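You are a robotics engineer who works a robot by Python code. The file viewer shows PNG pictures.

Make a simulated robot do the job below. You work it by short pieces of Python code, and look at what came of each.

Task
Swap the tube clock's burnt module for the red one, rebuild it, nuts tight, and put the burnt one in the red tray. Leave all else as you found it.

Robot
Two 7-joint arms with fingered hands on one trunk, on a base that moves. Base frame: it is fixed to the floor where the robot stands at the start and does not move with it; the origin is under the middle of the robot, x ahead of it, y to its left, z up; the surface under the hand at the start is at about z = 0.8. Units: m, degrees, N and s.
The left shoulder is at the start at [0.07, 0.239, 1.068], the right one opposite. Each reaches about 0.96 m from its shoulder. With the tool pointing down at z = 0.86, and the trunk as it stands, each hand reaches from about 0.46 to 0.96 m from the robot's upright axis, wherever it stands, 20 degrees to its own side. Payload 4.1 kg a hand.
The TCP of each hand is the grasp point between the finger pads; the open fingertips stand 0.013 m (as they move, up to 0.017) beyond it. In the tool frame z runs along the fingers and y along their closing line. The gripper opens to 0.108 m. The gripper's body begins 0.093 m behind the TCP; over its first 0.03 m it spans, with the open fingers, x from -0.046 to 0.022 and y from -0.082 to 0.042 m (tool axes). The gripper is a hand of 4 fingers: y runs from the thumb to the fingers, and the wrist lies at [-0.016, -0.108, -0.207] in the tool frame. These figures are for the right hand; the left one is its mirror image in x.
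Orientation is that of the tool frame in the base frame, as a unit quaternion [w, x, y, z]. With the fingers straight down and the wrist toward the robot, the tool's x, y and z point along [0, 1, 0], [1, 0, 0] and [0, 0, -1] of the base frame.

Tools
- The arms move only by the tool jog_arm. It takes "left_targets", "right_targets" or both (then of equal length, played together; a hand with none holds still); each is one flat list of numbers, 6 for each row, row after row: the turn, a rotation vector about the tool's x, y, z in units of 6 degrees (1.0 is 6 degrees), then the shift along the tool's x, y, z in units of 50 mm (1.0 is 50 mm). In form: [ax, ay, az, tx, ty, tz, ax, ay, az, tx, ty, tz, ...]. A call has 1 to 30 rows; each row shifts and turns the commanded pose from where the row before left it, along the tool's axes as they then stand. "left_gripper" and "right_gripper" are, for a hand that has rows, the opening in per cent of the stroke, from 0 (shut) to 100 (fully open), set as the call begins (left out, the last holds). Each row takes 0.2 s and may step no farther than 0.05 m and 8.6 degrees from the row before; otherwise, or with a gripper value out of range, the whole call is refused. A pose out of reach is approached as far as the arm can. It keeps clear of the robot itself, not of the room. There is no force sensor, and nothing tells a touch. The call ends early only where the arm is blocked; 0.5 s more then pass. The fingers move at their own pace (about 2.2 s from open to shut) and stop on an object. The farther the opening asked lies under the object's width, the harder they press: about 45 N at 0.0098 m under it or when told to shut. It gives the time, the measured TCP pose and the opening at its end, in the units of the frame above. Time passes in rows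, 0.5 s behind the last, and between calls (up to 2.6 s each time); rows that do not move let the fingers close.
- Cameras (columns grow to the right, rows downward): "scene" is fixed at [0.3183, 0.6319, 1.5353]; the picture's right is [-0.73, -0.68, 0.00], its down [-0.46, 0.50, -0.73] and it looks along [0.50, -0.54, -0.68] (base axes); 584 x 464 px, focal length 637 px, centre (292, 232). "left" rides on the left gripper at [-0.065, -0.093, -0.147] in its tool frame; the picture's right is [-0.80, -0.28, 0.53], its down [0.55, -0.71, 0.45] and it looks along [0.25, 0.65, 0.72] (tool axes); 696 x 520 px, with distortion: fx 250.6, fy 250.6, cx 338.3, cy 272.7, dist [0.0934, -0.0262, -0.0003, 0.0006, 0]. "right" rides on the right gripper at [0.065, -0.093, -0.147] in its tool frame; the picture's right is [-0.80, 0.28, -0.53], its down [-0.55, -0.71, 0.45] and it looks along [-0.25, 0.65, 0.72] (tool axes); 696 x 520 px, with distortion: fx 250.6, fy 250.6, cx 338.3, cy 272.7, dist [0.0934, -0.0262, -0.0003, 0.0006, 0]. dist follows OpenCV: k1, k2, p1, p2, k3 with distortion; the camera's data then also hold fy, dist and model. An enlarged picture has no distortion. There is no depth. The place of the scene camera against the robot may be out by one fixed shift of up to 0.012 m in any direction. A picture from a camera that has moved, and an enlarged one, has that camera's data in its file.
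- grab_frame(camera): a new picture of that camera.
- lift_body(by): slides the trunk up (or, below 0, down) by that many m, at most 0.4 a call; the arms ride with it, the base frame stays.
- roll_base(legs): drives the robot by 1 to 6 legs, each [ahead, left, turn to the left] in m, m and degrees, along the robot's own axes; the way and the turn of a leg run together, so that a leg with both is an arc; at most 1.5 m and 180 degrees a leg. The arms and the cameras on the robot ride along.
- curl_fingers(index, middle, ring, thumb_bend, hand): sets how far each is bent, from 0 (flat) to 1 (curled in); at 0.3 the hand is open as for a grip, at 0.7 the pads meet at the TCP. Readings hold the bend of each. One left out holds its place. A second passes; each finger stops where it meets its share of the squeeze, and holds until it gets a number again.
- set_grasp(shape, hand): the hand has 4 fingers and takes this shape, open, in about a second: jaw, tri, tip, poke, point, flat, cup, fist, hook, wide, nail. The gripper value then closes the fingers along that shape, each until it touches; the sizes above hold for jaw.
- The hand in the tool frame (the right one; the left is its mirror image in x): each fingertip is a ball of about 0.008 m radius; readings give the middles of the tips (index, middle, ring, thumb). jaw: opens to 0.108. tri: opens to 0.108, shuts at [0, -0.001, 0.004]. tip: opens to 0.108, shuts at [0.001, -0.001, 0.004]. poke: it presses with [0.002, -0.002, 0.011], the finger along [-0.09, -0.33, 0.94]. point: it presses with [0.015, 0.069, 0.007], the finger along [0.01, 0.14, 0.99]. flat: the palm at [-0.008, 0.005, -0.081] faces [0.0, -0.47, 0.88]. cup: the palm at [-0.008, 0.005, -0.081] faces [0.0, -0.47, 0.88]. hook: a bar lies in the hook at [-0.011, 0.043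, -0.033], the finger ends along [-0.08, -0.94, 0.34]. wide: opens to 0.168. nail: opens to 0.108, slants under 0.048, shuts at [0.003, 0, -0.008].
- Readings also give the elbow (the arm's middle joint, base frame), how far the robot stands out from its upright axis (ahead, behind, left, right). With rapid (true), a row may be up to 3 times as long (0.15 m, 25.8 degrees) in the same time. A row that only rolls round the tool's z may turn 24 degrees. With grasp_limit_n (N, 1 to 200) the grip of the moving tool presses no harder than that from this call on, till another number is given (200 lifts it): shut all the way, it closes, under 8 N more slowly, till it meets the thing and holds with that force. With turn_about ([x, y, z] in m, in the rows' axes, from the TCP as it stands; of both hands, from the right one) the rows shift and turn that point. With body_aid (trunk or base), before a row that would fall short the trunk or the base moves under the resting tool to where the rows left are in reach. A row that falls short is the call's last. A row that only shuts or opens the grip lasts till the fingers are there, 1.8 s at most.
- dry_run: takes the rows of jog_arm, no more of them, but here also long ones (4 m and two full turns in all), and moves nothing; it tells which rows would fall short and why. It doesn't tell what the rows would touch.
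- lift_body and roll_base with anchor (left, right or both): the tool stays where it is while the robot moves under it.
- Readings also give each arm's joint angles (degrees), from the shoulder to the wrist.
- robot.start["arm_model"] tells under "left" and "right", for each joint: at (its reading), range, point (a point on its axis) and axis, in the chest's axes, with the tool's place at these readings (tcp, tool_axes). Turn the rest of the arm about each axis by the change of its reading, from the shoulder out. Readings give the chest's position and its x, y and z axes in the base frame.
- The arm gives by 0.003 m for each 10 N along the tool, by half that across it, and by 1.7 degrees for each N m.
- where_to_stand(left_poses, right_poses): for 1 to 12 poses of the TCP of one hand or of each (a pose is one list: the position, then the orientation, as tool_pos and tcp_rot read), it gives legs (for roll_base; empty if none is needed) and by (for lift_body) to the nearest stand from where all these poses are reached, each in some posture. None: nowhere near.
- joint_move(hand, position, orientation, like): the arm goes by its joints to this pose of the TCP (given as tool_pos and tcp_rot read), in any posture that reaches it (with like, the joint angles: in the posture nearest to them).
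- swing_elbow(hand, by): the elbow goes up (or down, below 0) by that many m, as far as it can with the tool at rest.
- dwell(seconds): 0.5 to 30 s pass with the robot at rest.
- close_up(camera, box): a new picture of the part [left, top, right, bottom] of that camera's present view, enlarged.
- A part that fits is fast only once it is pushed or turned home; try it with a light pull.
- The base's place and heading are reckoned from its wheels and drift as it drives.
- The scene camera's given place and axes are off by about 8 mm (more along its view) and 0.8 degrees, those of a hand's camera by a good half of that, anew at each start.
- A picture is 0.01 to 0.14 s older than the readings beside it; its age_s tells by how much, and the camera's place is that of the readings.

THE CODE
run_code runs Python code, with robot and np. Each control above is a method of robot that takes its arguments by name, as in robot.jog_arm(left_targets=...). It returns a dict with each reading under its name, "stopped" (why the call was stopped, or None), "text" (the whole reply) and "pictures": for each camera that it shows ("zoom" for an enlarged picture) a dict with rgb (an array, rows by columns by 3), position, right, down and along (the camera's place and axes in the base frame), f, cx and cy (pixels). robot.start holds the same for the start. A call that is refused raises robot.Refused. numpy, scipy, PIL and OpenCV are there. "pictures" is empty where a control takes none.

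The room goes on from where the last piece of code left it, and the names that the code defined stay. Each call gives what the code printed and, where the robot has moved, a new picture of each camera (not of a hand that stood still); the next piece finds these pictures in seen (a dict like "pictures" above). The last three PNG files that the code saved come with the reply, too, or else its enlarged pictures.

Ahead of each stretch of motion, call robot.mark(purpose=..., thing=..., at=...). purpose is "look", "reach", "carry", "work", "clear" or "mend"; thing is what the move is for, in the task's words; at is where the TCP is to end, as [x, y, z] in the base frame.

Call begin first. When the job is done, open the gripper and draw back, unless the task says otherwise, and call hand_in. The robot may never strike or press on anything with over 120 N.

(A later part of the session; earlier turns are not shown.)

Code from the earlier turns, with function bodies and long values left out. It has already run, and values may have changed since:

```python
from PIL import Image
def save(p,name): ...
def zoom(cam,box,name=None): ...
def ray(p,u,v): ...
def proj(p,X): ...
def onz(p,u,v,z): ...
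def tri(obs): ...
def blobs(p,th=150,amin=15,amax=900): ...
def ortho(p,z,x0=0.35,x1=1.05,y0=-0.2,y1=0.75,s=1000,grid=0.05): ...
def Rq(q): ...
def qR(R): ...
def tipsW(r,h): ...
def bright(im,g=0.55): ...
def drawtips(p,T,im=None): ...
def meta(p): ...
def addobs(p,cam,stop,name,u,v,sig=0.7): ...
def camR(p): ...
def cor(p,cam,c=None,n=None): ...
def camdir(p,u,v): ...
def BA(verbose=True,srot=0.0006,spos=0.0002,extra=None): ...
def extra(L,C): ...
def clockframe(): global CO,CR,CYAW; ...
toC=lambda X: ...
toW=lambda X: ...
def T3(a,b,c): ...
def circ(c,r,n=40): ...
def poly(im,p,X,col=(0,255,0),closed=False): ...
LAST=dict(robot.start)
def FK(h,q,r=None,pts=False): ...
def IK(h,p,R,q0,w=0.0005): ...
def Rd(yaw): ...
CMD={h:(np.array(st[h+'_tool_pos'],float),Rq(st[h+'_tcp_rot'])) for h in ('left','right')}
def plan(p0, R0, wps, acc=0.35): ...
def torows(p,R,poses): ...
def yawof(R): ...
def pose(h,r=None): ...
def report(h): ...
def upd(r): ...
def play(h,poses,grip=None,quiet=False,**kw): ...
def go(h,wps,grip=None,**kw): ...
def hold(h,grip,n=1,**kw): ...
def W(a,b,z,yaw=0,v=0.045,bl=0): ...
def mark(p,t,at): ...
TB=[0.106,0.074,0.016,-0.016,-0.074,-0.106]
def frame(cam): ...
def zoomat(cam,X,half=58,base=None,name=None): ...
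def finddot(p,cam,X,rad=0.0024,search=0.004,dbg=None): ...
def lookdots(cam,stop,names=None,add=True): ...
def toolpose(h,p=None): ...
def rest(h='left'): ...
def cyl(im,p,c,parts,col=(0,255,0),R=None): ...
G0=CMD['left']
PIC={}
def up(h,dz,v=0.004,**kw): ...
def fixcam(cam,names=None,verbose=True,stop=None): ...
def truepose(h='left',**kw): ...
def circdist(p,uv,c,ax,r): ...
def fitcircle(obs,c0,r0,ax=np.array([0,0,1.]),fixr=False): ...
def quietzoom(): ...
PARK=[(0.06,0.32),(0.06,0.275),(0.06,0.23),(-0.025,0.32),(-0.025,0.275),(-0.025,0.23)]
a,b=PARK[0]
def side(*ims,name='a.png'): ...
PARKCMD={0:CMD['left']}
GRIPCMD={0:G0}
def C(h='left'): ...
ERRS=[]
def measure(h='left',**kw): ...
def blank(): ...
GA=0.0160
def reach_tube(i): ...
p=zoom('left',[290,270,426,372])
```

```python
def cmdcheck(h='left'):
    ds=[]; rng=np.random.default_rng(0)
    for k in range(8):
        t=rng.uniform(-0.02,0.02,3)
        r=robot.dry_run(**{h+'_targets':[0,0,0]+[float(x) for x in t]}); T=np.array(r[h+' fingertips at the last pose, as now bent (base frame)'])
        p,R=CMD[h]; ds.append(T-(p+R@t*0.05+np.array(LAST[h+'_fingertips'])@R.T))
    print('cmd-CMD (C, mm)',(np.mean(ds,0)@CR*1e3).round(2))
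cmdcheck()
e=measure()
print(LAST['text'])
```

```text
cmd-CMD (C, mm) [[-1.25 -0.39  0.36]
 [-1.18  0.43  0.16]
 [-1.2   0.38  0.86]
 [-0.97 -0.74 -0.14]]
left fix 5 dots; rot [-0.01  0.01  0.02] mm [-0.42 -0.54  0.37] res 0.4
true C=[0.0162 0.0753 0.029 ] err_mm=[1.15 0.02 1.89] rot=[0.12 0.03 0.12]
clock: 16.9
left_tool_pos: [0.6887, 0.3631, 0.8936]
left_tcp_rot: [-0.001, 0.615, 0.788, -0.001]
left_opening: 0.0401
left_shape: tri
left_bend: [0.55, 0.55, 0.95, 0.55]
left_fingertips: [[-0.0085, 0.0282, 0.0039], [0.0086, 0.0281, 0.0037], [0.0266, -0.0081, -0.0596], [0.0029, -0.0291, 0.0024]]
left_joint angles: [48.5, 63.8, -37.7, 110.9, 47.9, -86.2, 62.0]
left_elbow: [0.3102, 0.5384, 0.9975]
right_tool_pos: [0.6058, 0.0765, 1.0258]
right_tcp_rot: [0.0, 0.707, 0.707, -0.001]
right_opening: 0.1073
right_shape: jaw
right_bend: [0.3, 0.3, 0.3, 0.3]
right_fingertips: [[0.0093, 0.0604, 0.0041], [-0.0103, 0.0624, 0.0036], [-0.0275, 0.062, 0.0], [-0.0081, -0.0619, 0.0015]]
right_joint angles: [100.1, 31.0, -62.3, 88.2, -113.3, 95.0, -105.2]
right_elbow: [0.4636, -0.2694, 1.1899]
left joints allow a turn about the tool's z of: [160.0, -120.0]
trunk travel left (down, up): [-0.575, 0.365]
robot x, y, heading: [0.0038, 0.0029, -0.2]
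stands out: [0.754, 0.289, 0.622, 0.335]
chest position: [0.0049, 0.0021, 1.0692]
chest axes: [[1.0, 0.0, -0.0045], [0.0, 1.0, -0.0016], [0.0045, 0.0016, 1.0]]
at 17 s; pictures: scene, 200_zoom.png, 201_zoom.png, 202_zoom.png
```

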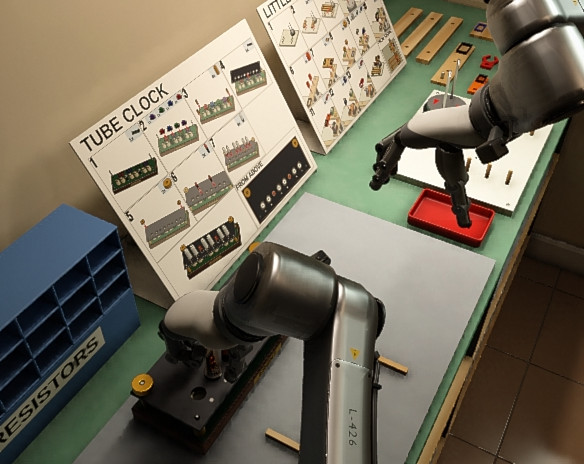

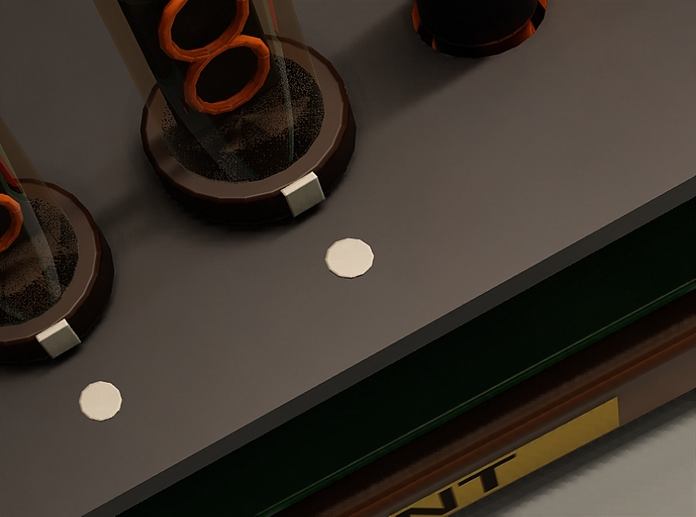

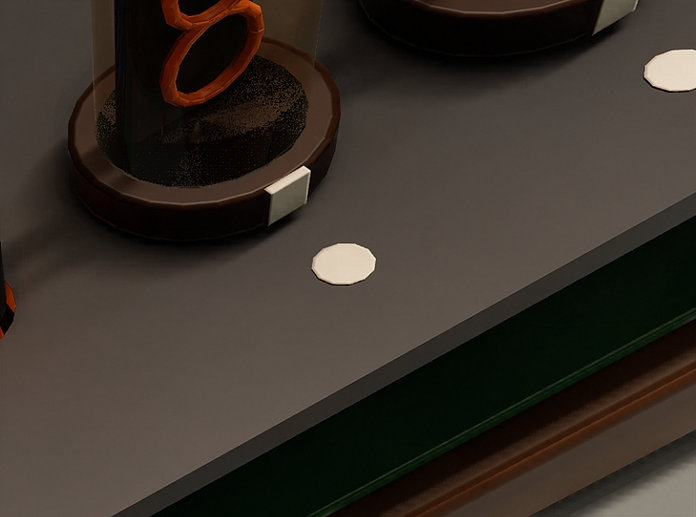

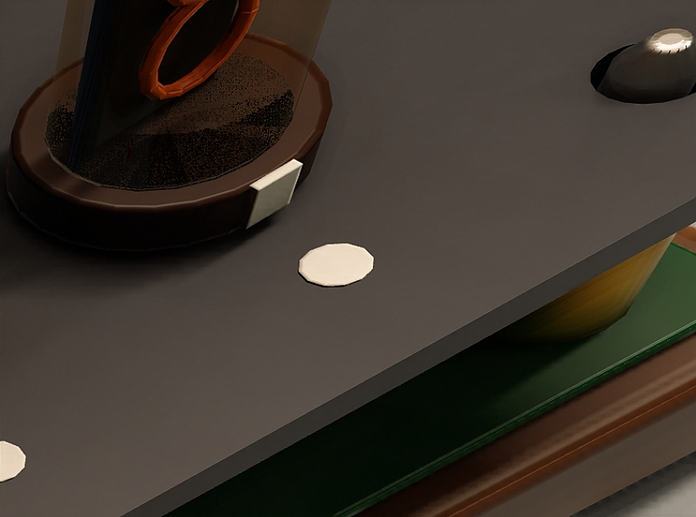

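```python
def nudge(d,h='left'):
    p,R=CMD[h]; return (p+CR@np.array(d,float),R)
def grip_pull(i,e):
    mark('work',f'tube {i+1}',toW([GA,TB[i],0.08]))
    c=C()+e; d=np.array([GA,TB[i]-0.0003,c[2]])-c
    q=nudge(d) if np.abs(d).max()>0.0006 else CMD['left']
    play('left',[q,q,q],grip=0,grasp_limit_n=15); GRIPCMD[i]=CMD['left']
    PIC[f't{i}grip']=zoom('left',[290,270,426,372])
    c=C(); go('left',[W(c[0],c[1],c[2]+0.008,v=0.005),W(c[0],c[1],0.082,v=0.025)])
    PIC[f't{i}up']=zoom('left',[290,270,426,372]); lookdots('right','x',add=False,names=['dot0','dot2','dot5'])
    side(PIC[f't{i}grip'],PIC[f't{i}up'])
grip_pull(1,e)
```

```text
left t=18.0 C=[0.0154 0.0734 0.0273] yaw=0.0 err_mm(C)=[ 0.6 -0.3  0.2] rot=[0.   0.   0.01] open=0.0142 stop=None
left t=19.6 C=[0.0152 0.0751 0.0836] yaw=0.0 err_mm(C)=[0.4 1.4 1.6] rot=[0.02 0.16 0.01] open=0.0093 stop=None
dot0 1.06 [ 0.07 -0.12] | dot2 1.04 [-0.06 -0.14] | dot5 1.03 [-0.2  -0.07] |
at 20 s; pictures: scene, left, a.png
```

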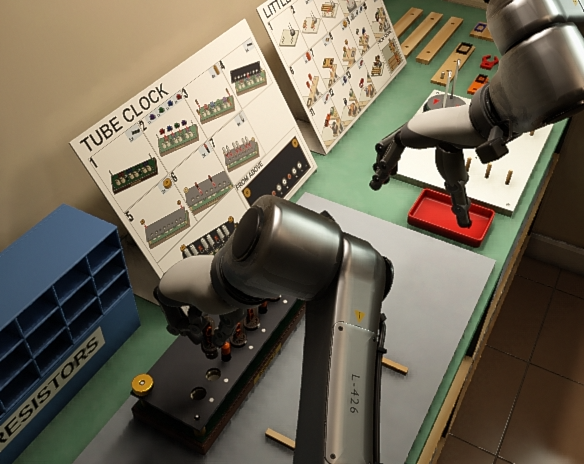

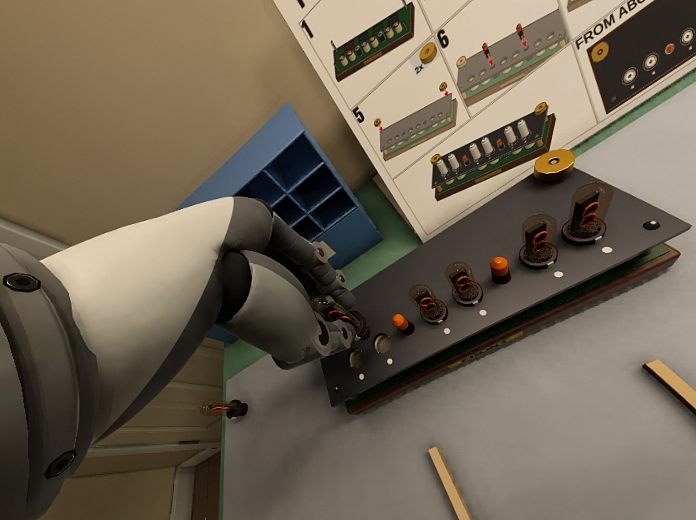

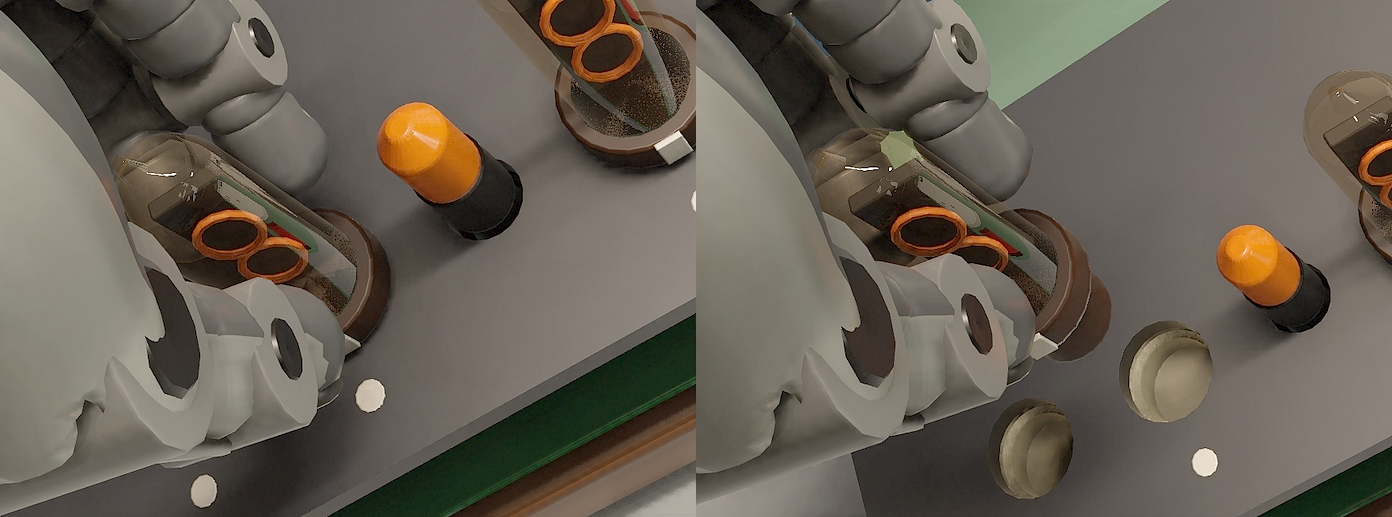

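```python
def park(i,z=-0.016):
    a,b=PARK[i]; mark('carry',f'tube {i+1}',toW([a,b,z]))
    go('left',[W(a,b,0.082,bl=0.04),W(a,b,-0.008,v=0.03),W(a,b,z,v=0.004)]); PARKCMD[i]=CMD['left']
    PIC[f't{i}down']=zoom('left',[290,270,426,372])
def release(i):
    a,b=PARK[i]; mark('clear',f'tube {i+1}',toW([a,b,0.06]))
    hold('left',38); PIC[f't{i}rel']=zoom('left',[290,270,426,372])
park(1); release(1)
side(PIC['t1down'],PIC['t1rel'])
```

```text
left t=22.3 C=[ 0.0583  0.274  -0.0132] yaw=0.0 err_mm(C)=[-1.7 -1.   2.8] rot=[0.   0.   0.01] open=0.0097 stop=None
left t=23.8 C=[ 0.0575  0.2742 -0.0144] yaw=0.0 err_mm(C)=[-2.5 -0.8  1.6] rot=[0.02 0.16 0.01] open=0.0419 stop=None
at 24 s; pictures: scene, left, a.png
```

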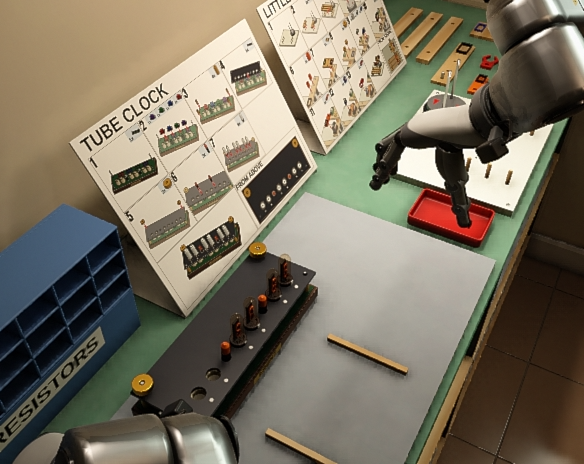

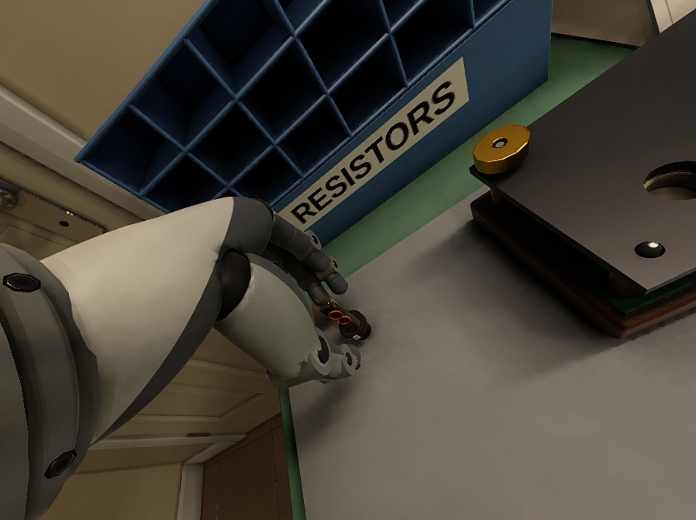

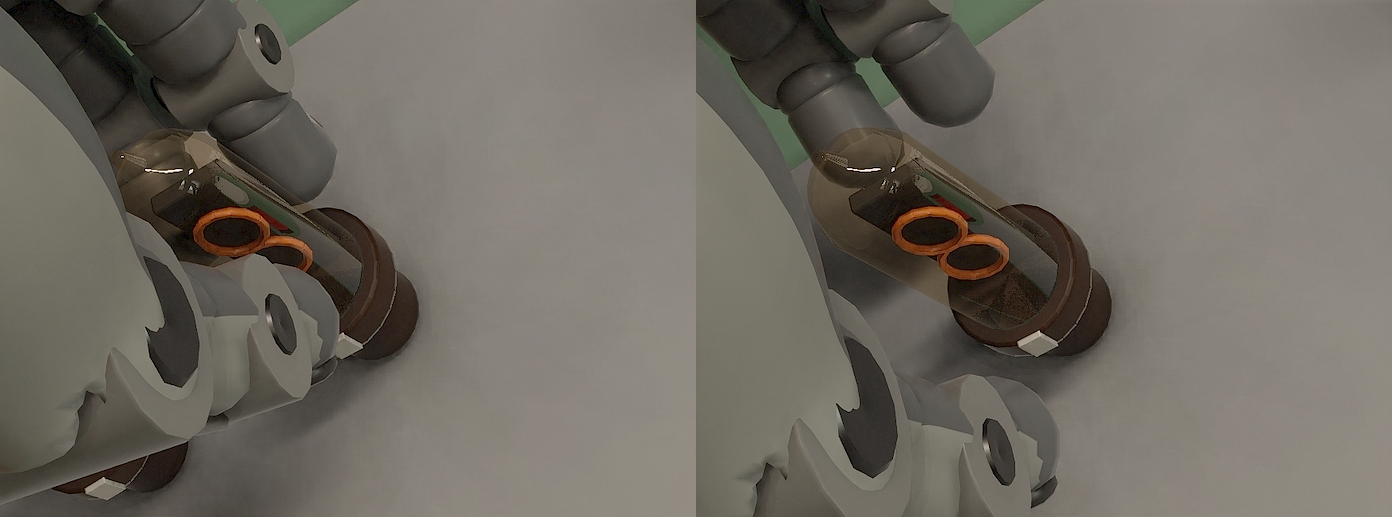

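```python
def reach_tube(i,extra=None):
    mark('reach',f'tube {i+1}',toW([GA,TB[i],0.031])); c=C()
    poses=plan(*CMD['left'],[W(c[0],c[1],0.08,bl=0.04),W(GA,TB[i],0.09,bl=0.025),W(GA,TB[i],0.029,v=0.025)])
    if extra is None: play('left',poses)
    else: play2(poses,extra)
    return measure(stop=f'lg{i}')
def play2(pl,pr,**kw):
    n=max(len(pl),len(pr)); pl=pl+[pl[-1]]*(n-len(pl)); pr=pr+[pr[-1]]*(n-len(pr)); assert n<=30
    r=upd(robot.jog_arm(left_targets=torows(*CMD['left'],pl),right_targets=torows(*CMD['right'],pr),**kw)); CMD['left']=pl[-1]; CMD['right']=pr[-1]
    report('left'); report('right')
    if r['stopped'] or 'short' in r['text']: print(r['text']); raise RuntimeError('stopped')
GZ={}
def grip_pull(i,e):
    mark('work',f'tube {i+1}',toW([GA,TB[i],0.08]))
    c=C()+e; d=np.array([GA,TB[i]-0.0003,c[2]])-c; GZ[i]=c[2]
    if np.abs(d).max()>0.0009: play('left',[nudge(d)],grip=25,grasp_limit_n=15)
    hold('left',0,grasp_limit_n=15); GRIPCMD[i]=CMD['left']
    PIC[f't{i}grip']=zoom('left',[290,270,426,372])
    c=C(); go('left',[W(c[0],c[1],c[2]+0.008,v=0.005),W(c[0],c[1],0.086,v=0.025)])
    PIC[f't{i}up']=zoom('left',[290,270,426,372]); measure()
    side(PIC[f't{i}grip'],PIC[f't{i}up'])
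e=reach_tube(2); grip_pull(2,e)
```

```text
left t=26.6 C=[0.0157 0.0153 0.0291] yaw=0.0 err_mm(C)=[-0.3 -0.7  0.1] rot=[0.02 0.16 0.01] open=0.0422 stop=None
left fix 6 dots; rot [ 0.03 -0.01 -0.07] mm [ 0.43 -0.57  0.57] res 4.8
true C=[0.0168 0.0146 0.0301] err_mm=[ 0.79 -1.43  1.11] rot=[0.13 0.06 0.09]
left t=27.3 C=[0.0163 0.0169 0.029 ] yaw=0.0 err_mm(C)=[ 1.1 -0.2 -0. ] rot=[0.02 0.16 0.01] open=0.0326 stop=None
left t=28.8 C=[0.0163 0.0174 0.0288] yaw=0.0 err_mm(C)=[ 1.1  0.3 -0.2] rot=[0.   0.   0.01] open=0.0103 stop=None
left t=30.3 C=[0.0129 0.0173 0.0845] yaw=0.0 err_mm(C)=[-2.3  0.2 -1.5] rot=[0.02 0.16 0.01] open=0.0093 stop=None
left fix 6 dots; rot [-0.01  0.02  0.03] mm [-0.62 -0.55 -0.36] res 0.4
true C=[0.0128 0.0167 0.0855] err_mm=[-2.4  -0.4  -0.53] rot=[0.15 0.02 0.12]
at 30 s; pictures: scene, left, a.png
```

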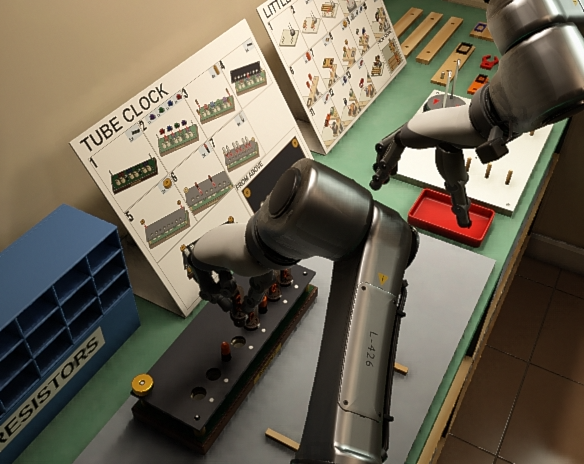

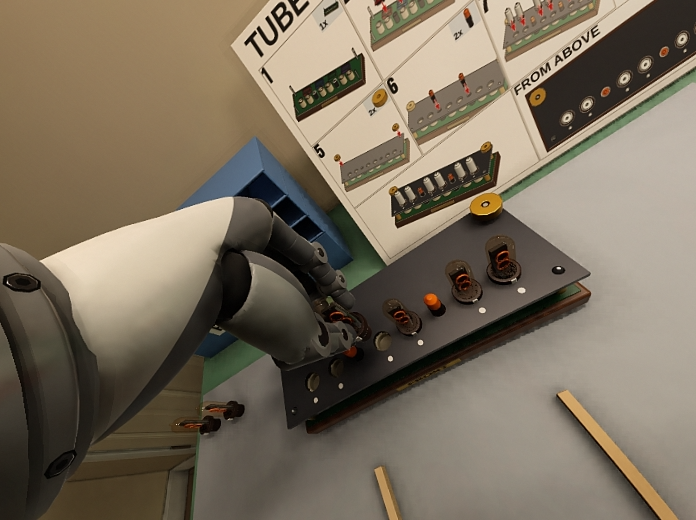

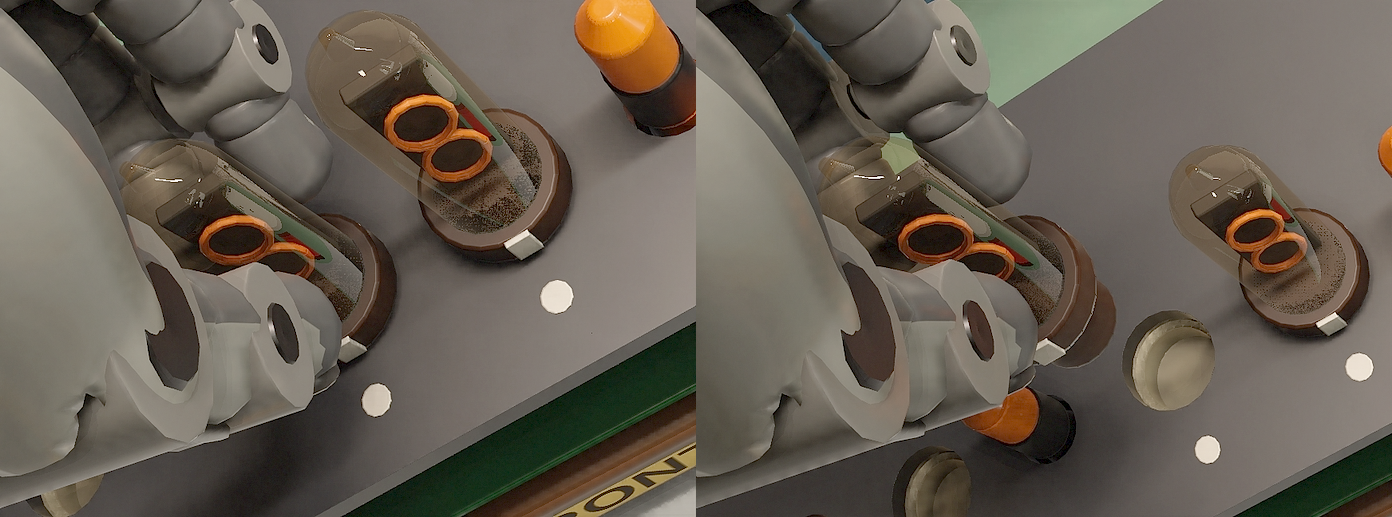

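```python
park(2,-0.0152); release(2)
side(PIC['t2down'],PIC['t2rel'])
pr=plan(*CMD['right'],[(np.array([0.45,-0.30,1.04]),Rd(45),0.045)])
print(len(pr),robot.dry_run(right_targets=torows(*CMD['right'],pr))['text'])
q=LAST['right_joint angles']
for p_,R_ in pr[::2]+[pr[-1]]:
    q,e=IK('right',p_,R_,q); print(q.round(0),round(e,3),FK('right',q,pts=True)[2][3].round(2))
```

```text
left t=33.0 C=[ 0.0586  0.2295 -0.0128] yaw=0.0 err_mm(C)=[-1.4 -0.5  2.4] rot=[ 0.07 -0.09  0.01] open=0.0097 stop=None
left t=34.6 C=[ 0.0586  0.2279 -0.0131] yaw=0.0 err_mm(C)=[-1.4 -2.1  2.1] rot=[0.02 0.16 0.01] open=0.0403 stop=None
12 right hand would fall short: row 11, 12 (row 11: joint 7 at its end (1 is at the shoulder); short by 0.014 m and 2.0 degrees; another posture of the arm reaches the last pose; with body_aid the robot looks for a place from which the rows are in reach)
right fingertips at the last pose, as now bent (base frame): [[0.484, -0.252, 1.037], [0.499, -0.265, 1.037], [0.511, -0.278, 1.041], [0.41, -0.35, 1.039]]
[ 114.   36.  -83.   89.  -99.   78. -103.] 0.0 [ 0.43 -0.28  1.27]
[ 115.   48.  -86.  101.  -96.   71. -108.] 0.0 [ 0.4  -0.35  1.28]
[ 111.   63.  -84.  112.  -93.   66. -121.] 0.0 [ 0.36 -0.44  1.27]
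[ 103.   78.  -77.  118.  -87.   63. -140.] 0.0 [ 0.3  -0.52  1.24]
[  66.   85.  -35.  119.  -81.   74. -162.] 0.0 [ 0.25 -0.58  1.14]
[  44.   61.    9.  117.  -90.  109. -171.] 0.073 [ 0.3  -0.55  0.98]
[  43.   60.   12.  117.  -90.  112. -171.] 0.113 [ 0.3  -0.55  0.98]
at 35 s; pictures: scene, left, a.png
```

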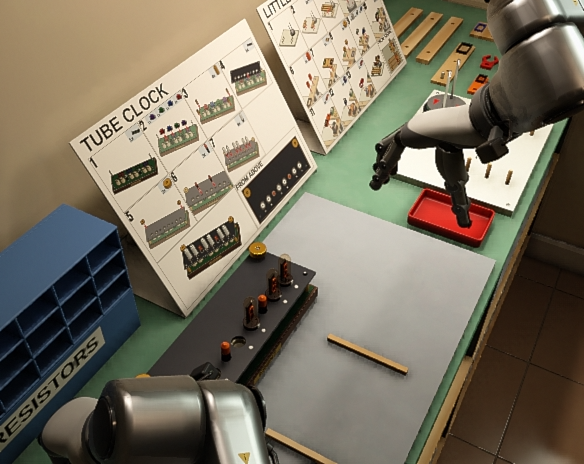

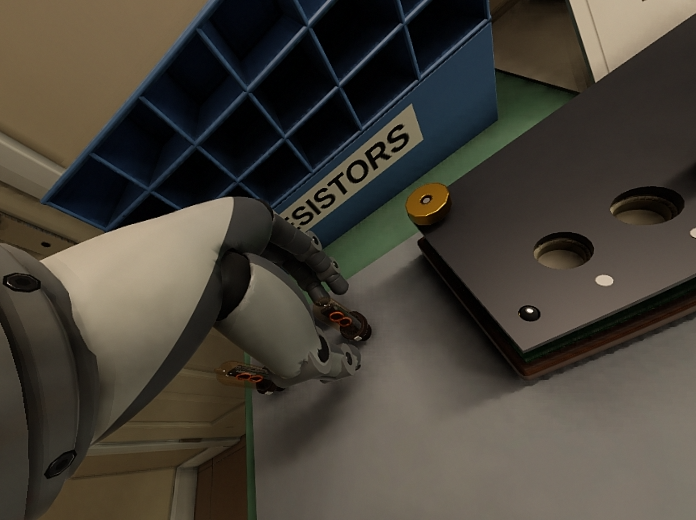

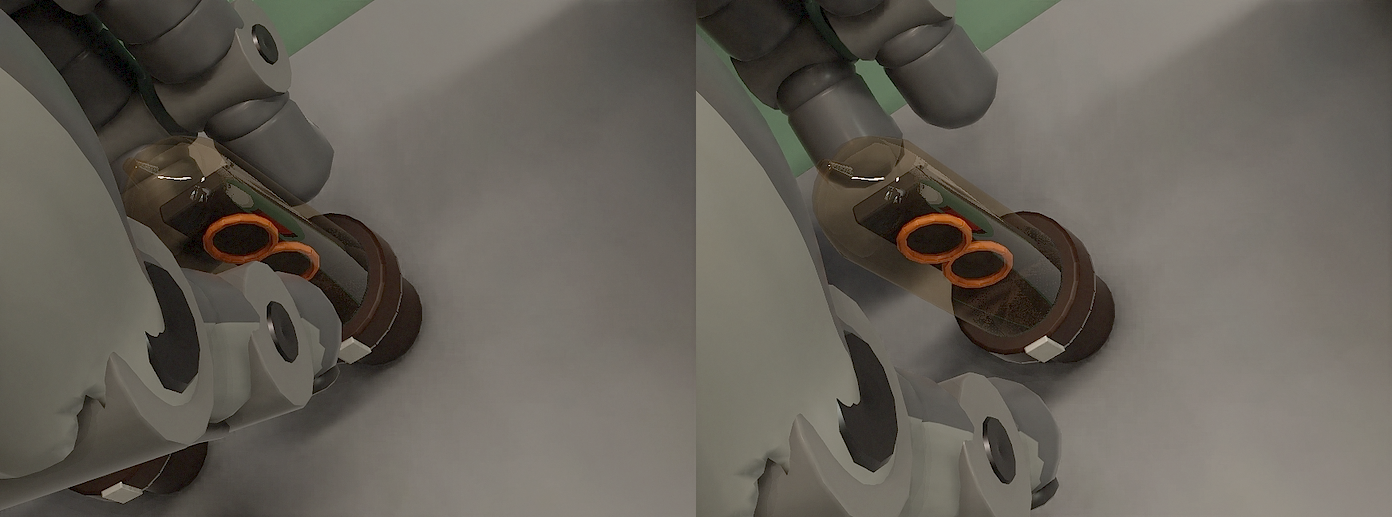

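```python
pr=plan(*CMD['right'],[(np.array([0.48,-0.33,1.06]),Rd(22),0.045)])
t=robot.dry_run(right_targets=torows(*CMD['right'],pr))['text']; print(t)
assert 'every row' in t
e=reach_tube(3,extra=pr); grip_pull(3,e)
```

```text
every row is in reach
right fingertips at the last pose, as now bent (base frame): [[0.531, -0.301, 1.057], [0.539, -0.318, 1.057], [0.546, -0.335, 1.061], [0.424, -0.361, 1.058]]
left t=38.1 C=[ 0.013  -0.0134  0.0277] yaw=0.0 err_mm(C)=[-3.   2.6 -1.3] rot=[ 0.16 -0.02  0.01] open=0.0406 stop=None
right t=38.1 C=[-0.3597 -0.5459  0.1988] yaw=7.7 err_mm(C)=[-4.2 -0.8  3.5] rot=[-0.    0.   -0.24] open=0.1073 stop=None
left fix 5 dots; rot [ 0.02  0.01 -0.02] mm [ 0.18 -0.28 -1.03] res 0.7
true C=[ 0.0139 -0.0145  0.0287] err_mm=[-2.11  1.47 -0.29] rot=[ 0.17 -0.03  0.11]
left t=38.8 C=[ 0.0157 -0.0163  0.0286] yaw=0.0 err_mm(C)=[-2.5  1.5 -0.4] rot=[0.18 0.14 0.01] open=0.0293 stop=None
left t=40.5 C=[ 0.0159 -0.0161  0.0285] yaw=0.0 err_mm(C)=[-2.2  1.7 -0.5] rot=[ 0.16 -0.02  0.01] open=0.0092 stop=None
left t=42.1 C=[ 0.0155 -0.0178  0.0861] yaw=0.0 err_mm(C)=[-2.6  0.   0.1] rot=[ 0.16 -0.02  0.01] open=0.0088 stop=None
left fix 6 dots; rot [ 0.02  0.03 -0.02] mm [-0.53 -0.86 -0.47] res 0.6
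true C=[ 0.0172 -0.0188  0.086 ] err_mm=[-0.87 -1.04 -0.05] rot=[ 0.2  -0.12  0.11]
at 42 s; pictures: scene, right, left, a.png
```

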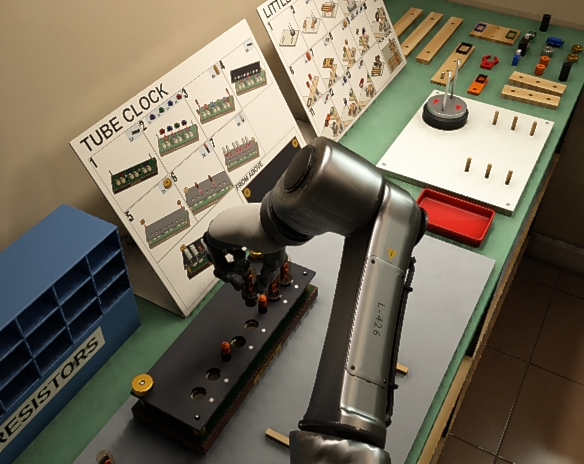

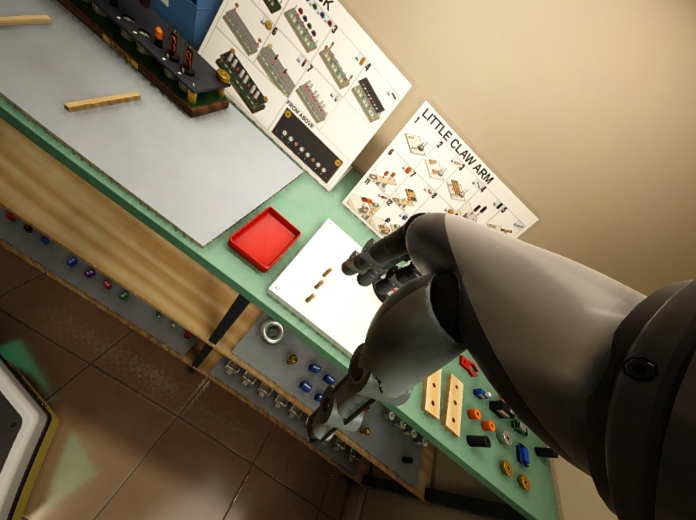

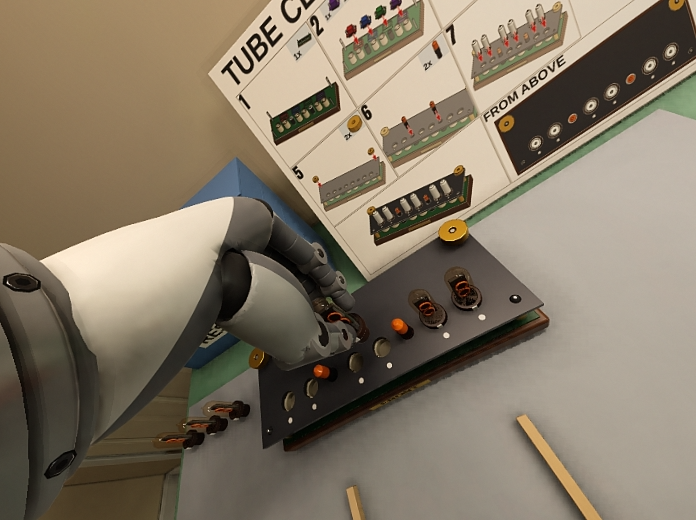

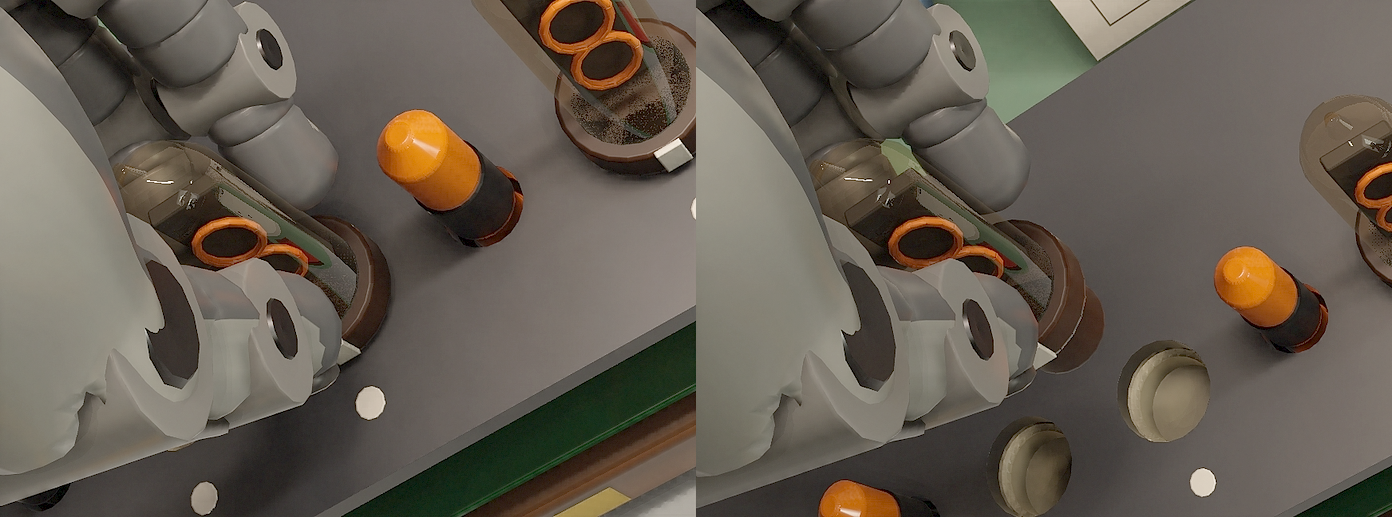

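```python
park(3,-0.016); release(3)
side(PIC['t3down'],PIC['t3rel'],name='b.png')
```

```text
left t=45.4 C=[-0.027   0.321  -0.0129] yaw=0.0 err_mm(C)=[-2.   1.   3.1] rot=[0.   0.   0.01] open=0.0088 stop=None
left t=47.7 C=[-0.0268  0.3197 -0.0157] yaw=0.0 err_mm(C)=[-1.8 -0.3  0.3] rot=[0.02 0.16 0.01] open=0.0409 stop=None
at 48 s; pictures: scene, left, b.png
```

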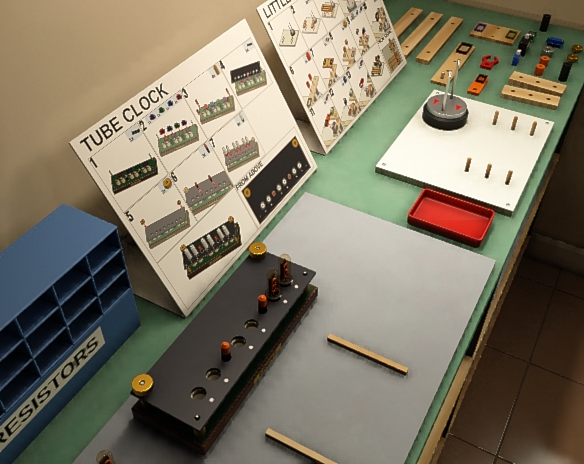

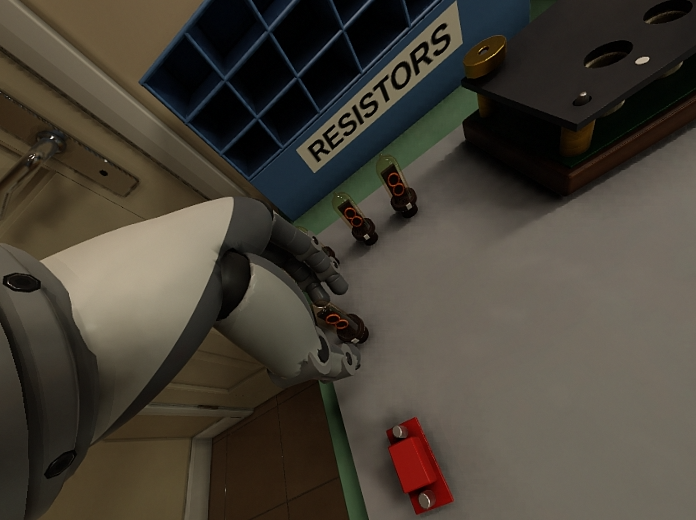

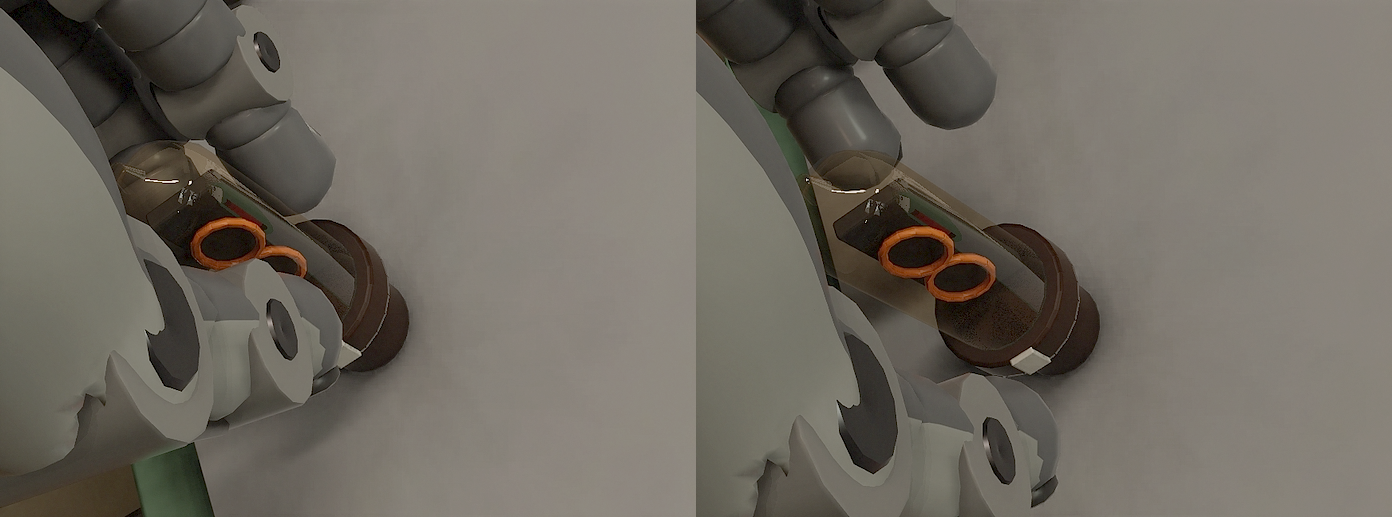

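```python
PIC['t3rel']=zoom('left',[290,270,426,372])
PIC['mod1']=zoom('left',[345,408,495,520]); Image.fromarray(bright(PIC['mod1']['rgb'])).save('b.png')
e=reach_tube(4); grip_pull(4,e)
```

```text
left t=51.8 C=[ 0.0168 -0.0734  0.0295] yaw=0.0 err_mm(C)=[0.8 0.6 0.5] rot=[ 0.16 -0.02  0.01] open=0.0409 stop=None
left fix 6 dots; rot [ 0.01  0.02 -0.09] mm [-0.21  0.03 -1.03] res 0.4
true C=[ 0.0176 -0.0745  0.0294] err_mm=[ 1.64 -0.51  0.39] rot=[ 0.28 -0.    0.15]
left t=52.5 C=[ 0.0156 -0.0732  0.0301] yaw=0.0 err_mm(C)=[1.3 0.6 1.1] rot=[ 0.16 -0.02  0.01] open=0.03 stop=None
left t=54.0 C=[ 0.0142 -0.074   0.0281] yaw=0.0 err_mm(C)=[-0.2 -0.2 -0.9] rot=[0.18 0.14 0.01] open=0.0114 stop=None
left t=55.5 C=[ 0.0153 -0.0723  0.0863] yaw=0.0 err_mm(C)=[1.  1.4 0.3] rot=[0.18 0.14 0.01] open=0.01 stop=None
left fix 6 dots; rot [ 0.04  0.01 -0.11] mm [ 0.02 -0.05 -0.23] res 0.5
true C=[ 0.0153 -0.0738  0.0856] err_mm=[ 0.97 -0.04 -0.41] rot=[0.23 0.02 0.16]
at 55 s; pictures: scene, left, b.png, a.png
```

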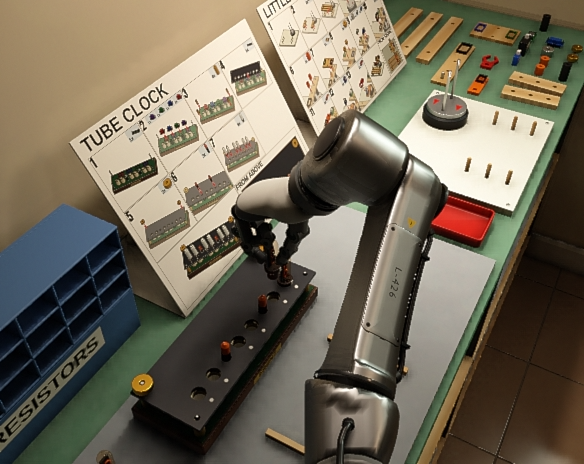

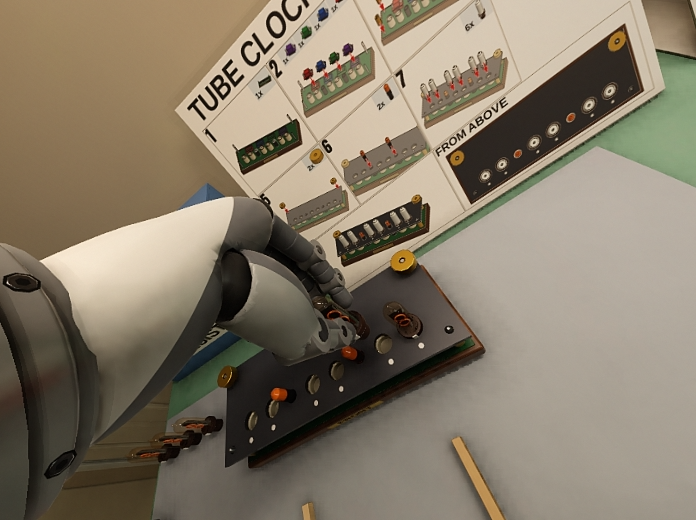

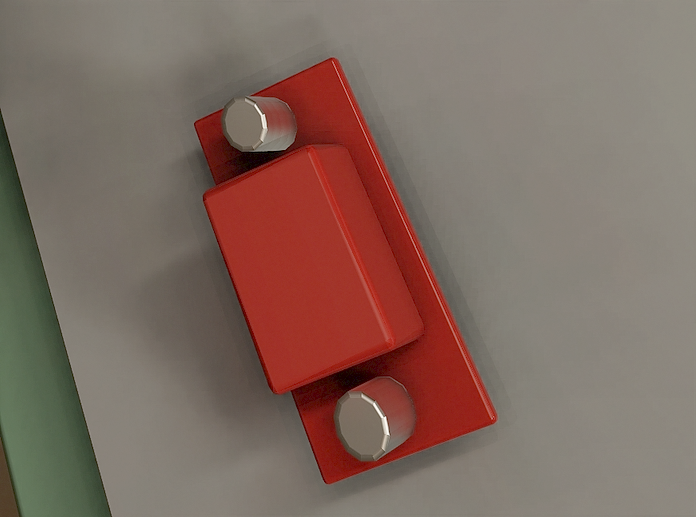

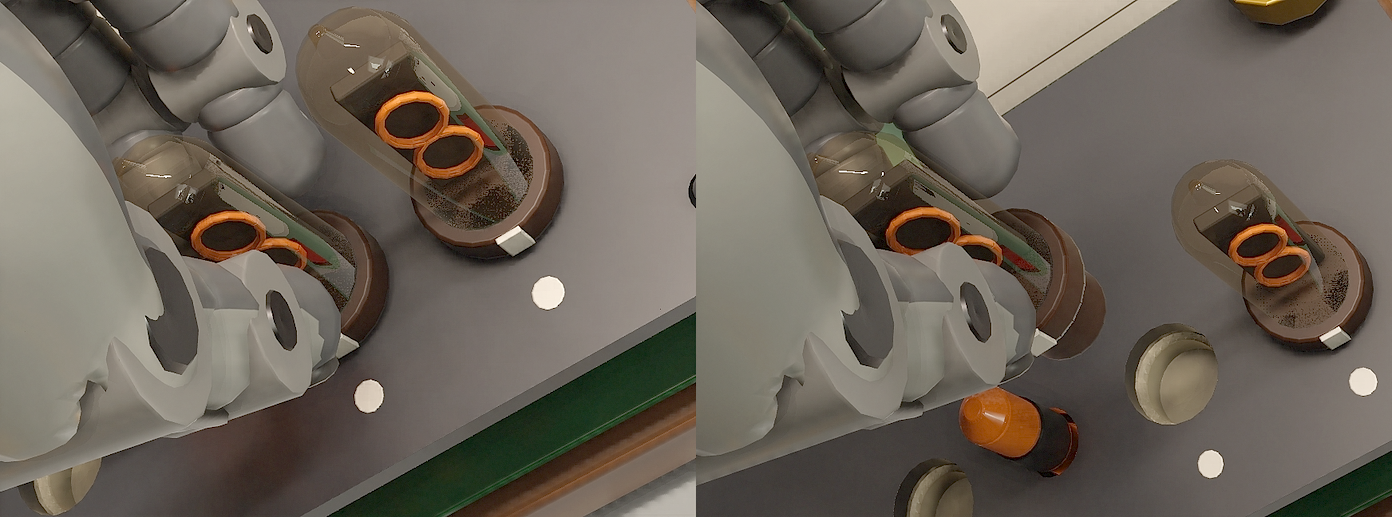

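```python
park(4,-0.0155); release(4)
side(PIC['t4down'],PIC['t4rel'],name='b.png')
```

```text
left t=58.8 C=[-0.0253  0.2771 -0.0132] yaw=0.0 err_mm(C)=[-0.3  2.1  2.3] rot=[ 0.07 -0.09  0.01] open=0.0104 stop=None
left t=60.9 C=[-0.0263  0.274  -0.0172] yaw=0.0 err_mm(C)=[-1.3 -1.  -1.7] rot=[0.02 0.16 0.01] open=0.0417 stop=None
at 61 s; pictures: scene, left, b.png
```

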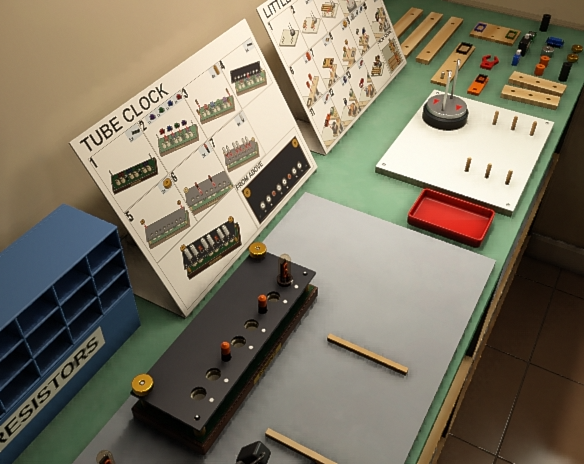

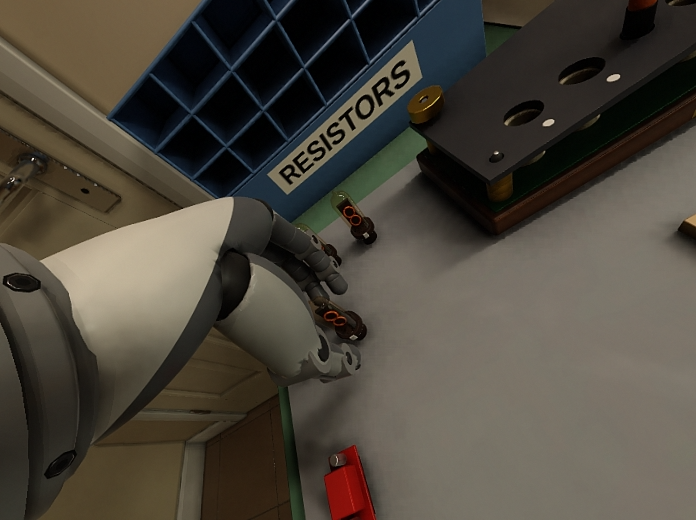

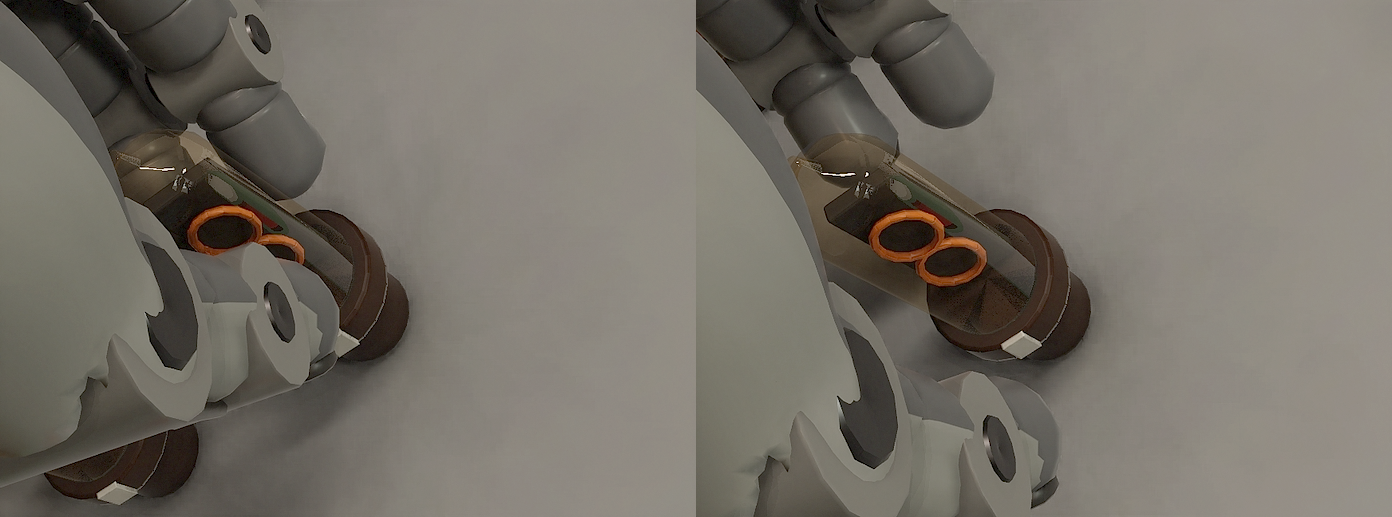

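```python
PIC['t4rel']=zoom('left',[290,270,426,372])
e=reach_tube(5); grip_pull(5,e)
```

```text
left t=64.9 C=[ 0.0138 -0.1057  0.03  ] yaw=0.0 err_mm(C)=[-2.2  0.3  1. ] rot=[ 0.16 -0.02  0.01] open=0.0417 stop=None
left fix 5 dots; rot [0.01 0.01 0.02] mm [-0.65  0.92 -0.27] res 0.3
true C=[ 0.0153 -0.1065  0.0302] err_mm=[-0.73 -0.46  1.19] rot=[ 0.21 -0.08  0.11]
left t=66.8 C=[ 0.013  -0.1057  0.0283] yaw=0.0 err_mm(C)=[-3.   0.3 -0.7] rot=[0.18 0.14 0.01] open=0.0148 stop=None
left t=68.4 C=[ 0.0141 -0.1058  0.0868] yaw=0.0 err_mm(C)=[-1.9  0.2  0.8] rot=[ 0.16 -0.02  0.01] open=0.0122 stop=None
left fix 6 dots; rot [ 0.02  0.01 -0.05] mm [ 0.08  0.14 -0.43] res 0.5
true C=[ 0.0139 -0.1065  0.0865] err_mm=[-2.08 -0.46  0.53] rot=[ 0.2  -0.02  0.04]
at 68 s; pictures: scene, left, a.png
```

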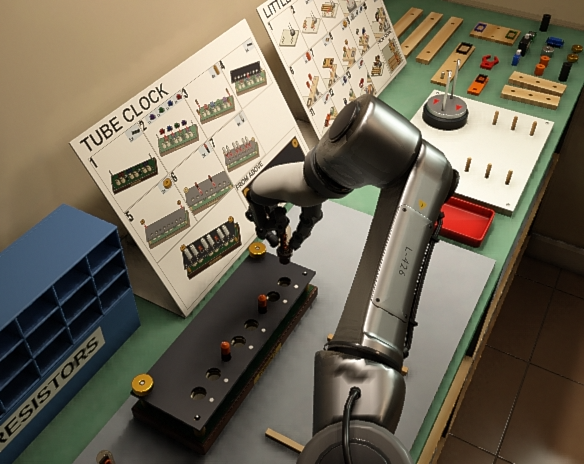

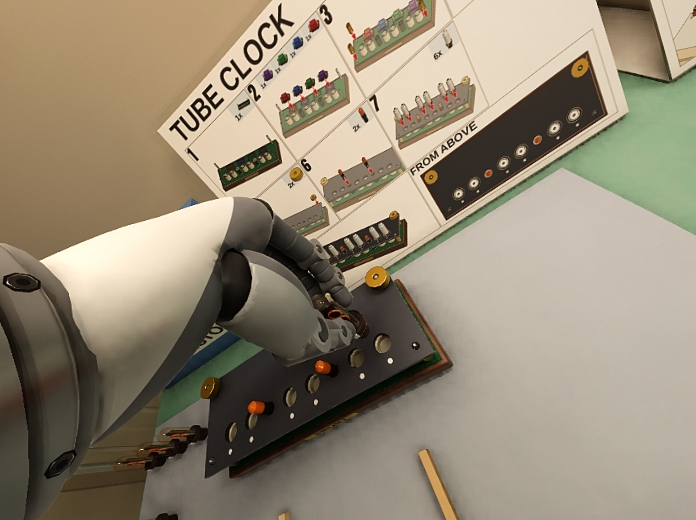

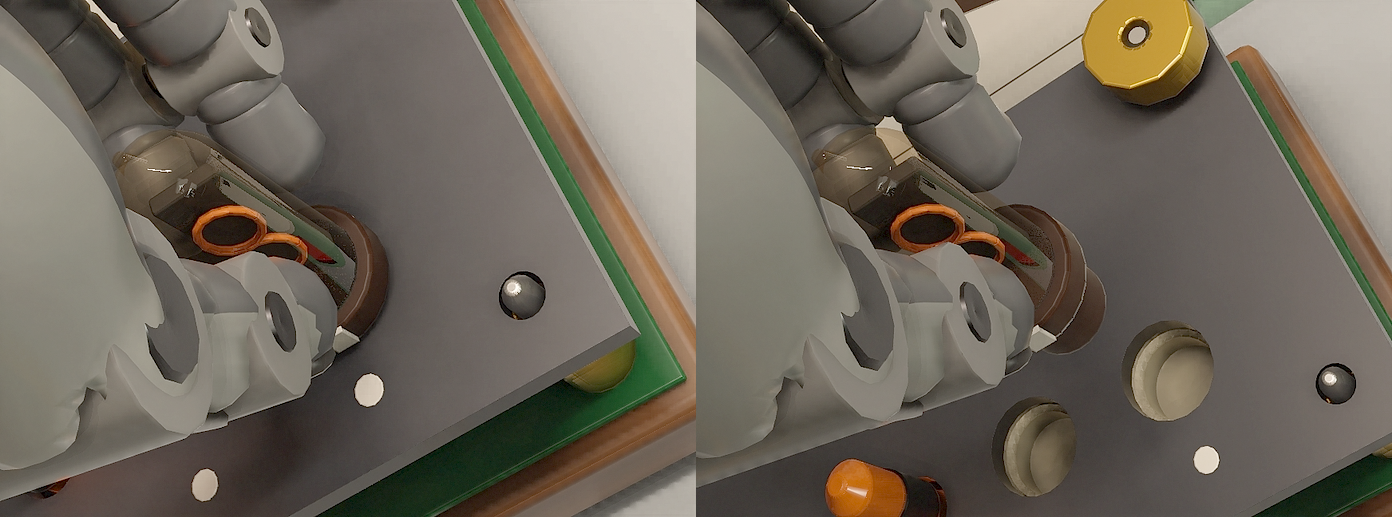

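```python
base=frame('left')
p=zoomat('left',toW([0.0187,-0.045,0.005]),half=45,base=base); q=zoomat('left',toW([0.081,-0.134,0.008]),half=45,base=base); PIC['nutR0']=q; side(p,q,name='c.png')
fixcam('left',names=[f'dot{i}' for i in range(6)]+['nutL','nutR'],stop='lu5')
park(5,-0.0155); release(5)
side(PIC['t5down'],PIC['t5rel'],name='b.png')
```

```text
left fix 8 dots; rot [ 0.08  0.03 -0.02] mm [ 0.32  0.08 -0.91] res 0.6
left t=71.7 C=[-0.0284  0.2304 -0.013 ] yaw=0.0 err_mm(C)=[-3.4  0.4  2.5] rot=[0.   0.   0.01] open=0.0124 stop=None
left t=74.2 C=[-0.0282  0.2318 -0.014 ] yaw=0.0 err_mm(C)=[-3.2  1.8  1.5] rot=[ 0.16 -0.02  0.01] open=0.042 stop=None
at 74 s; pictures: scene, left, c.png, b.png
```

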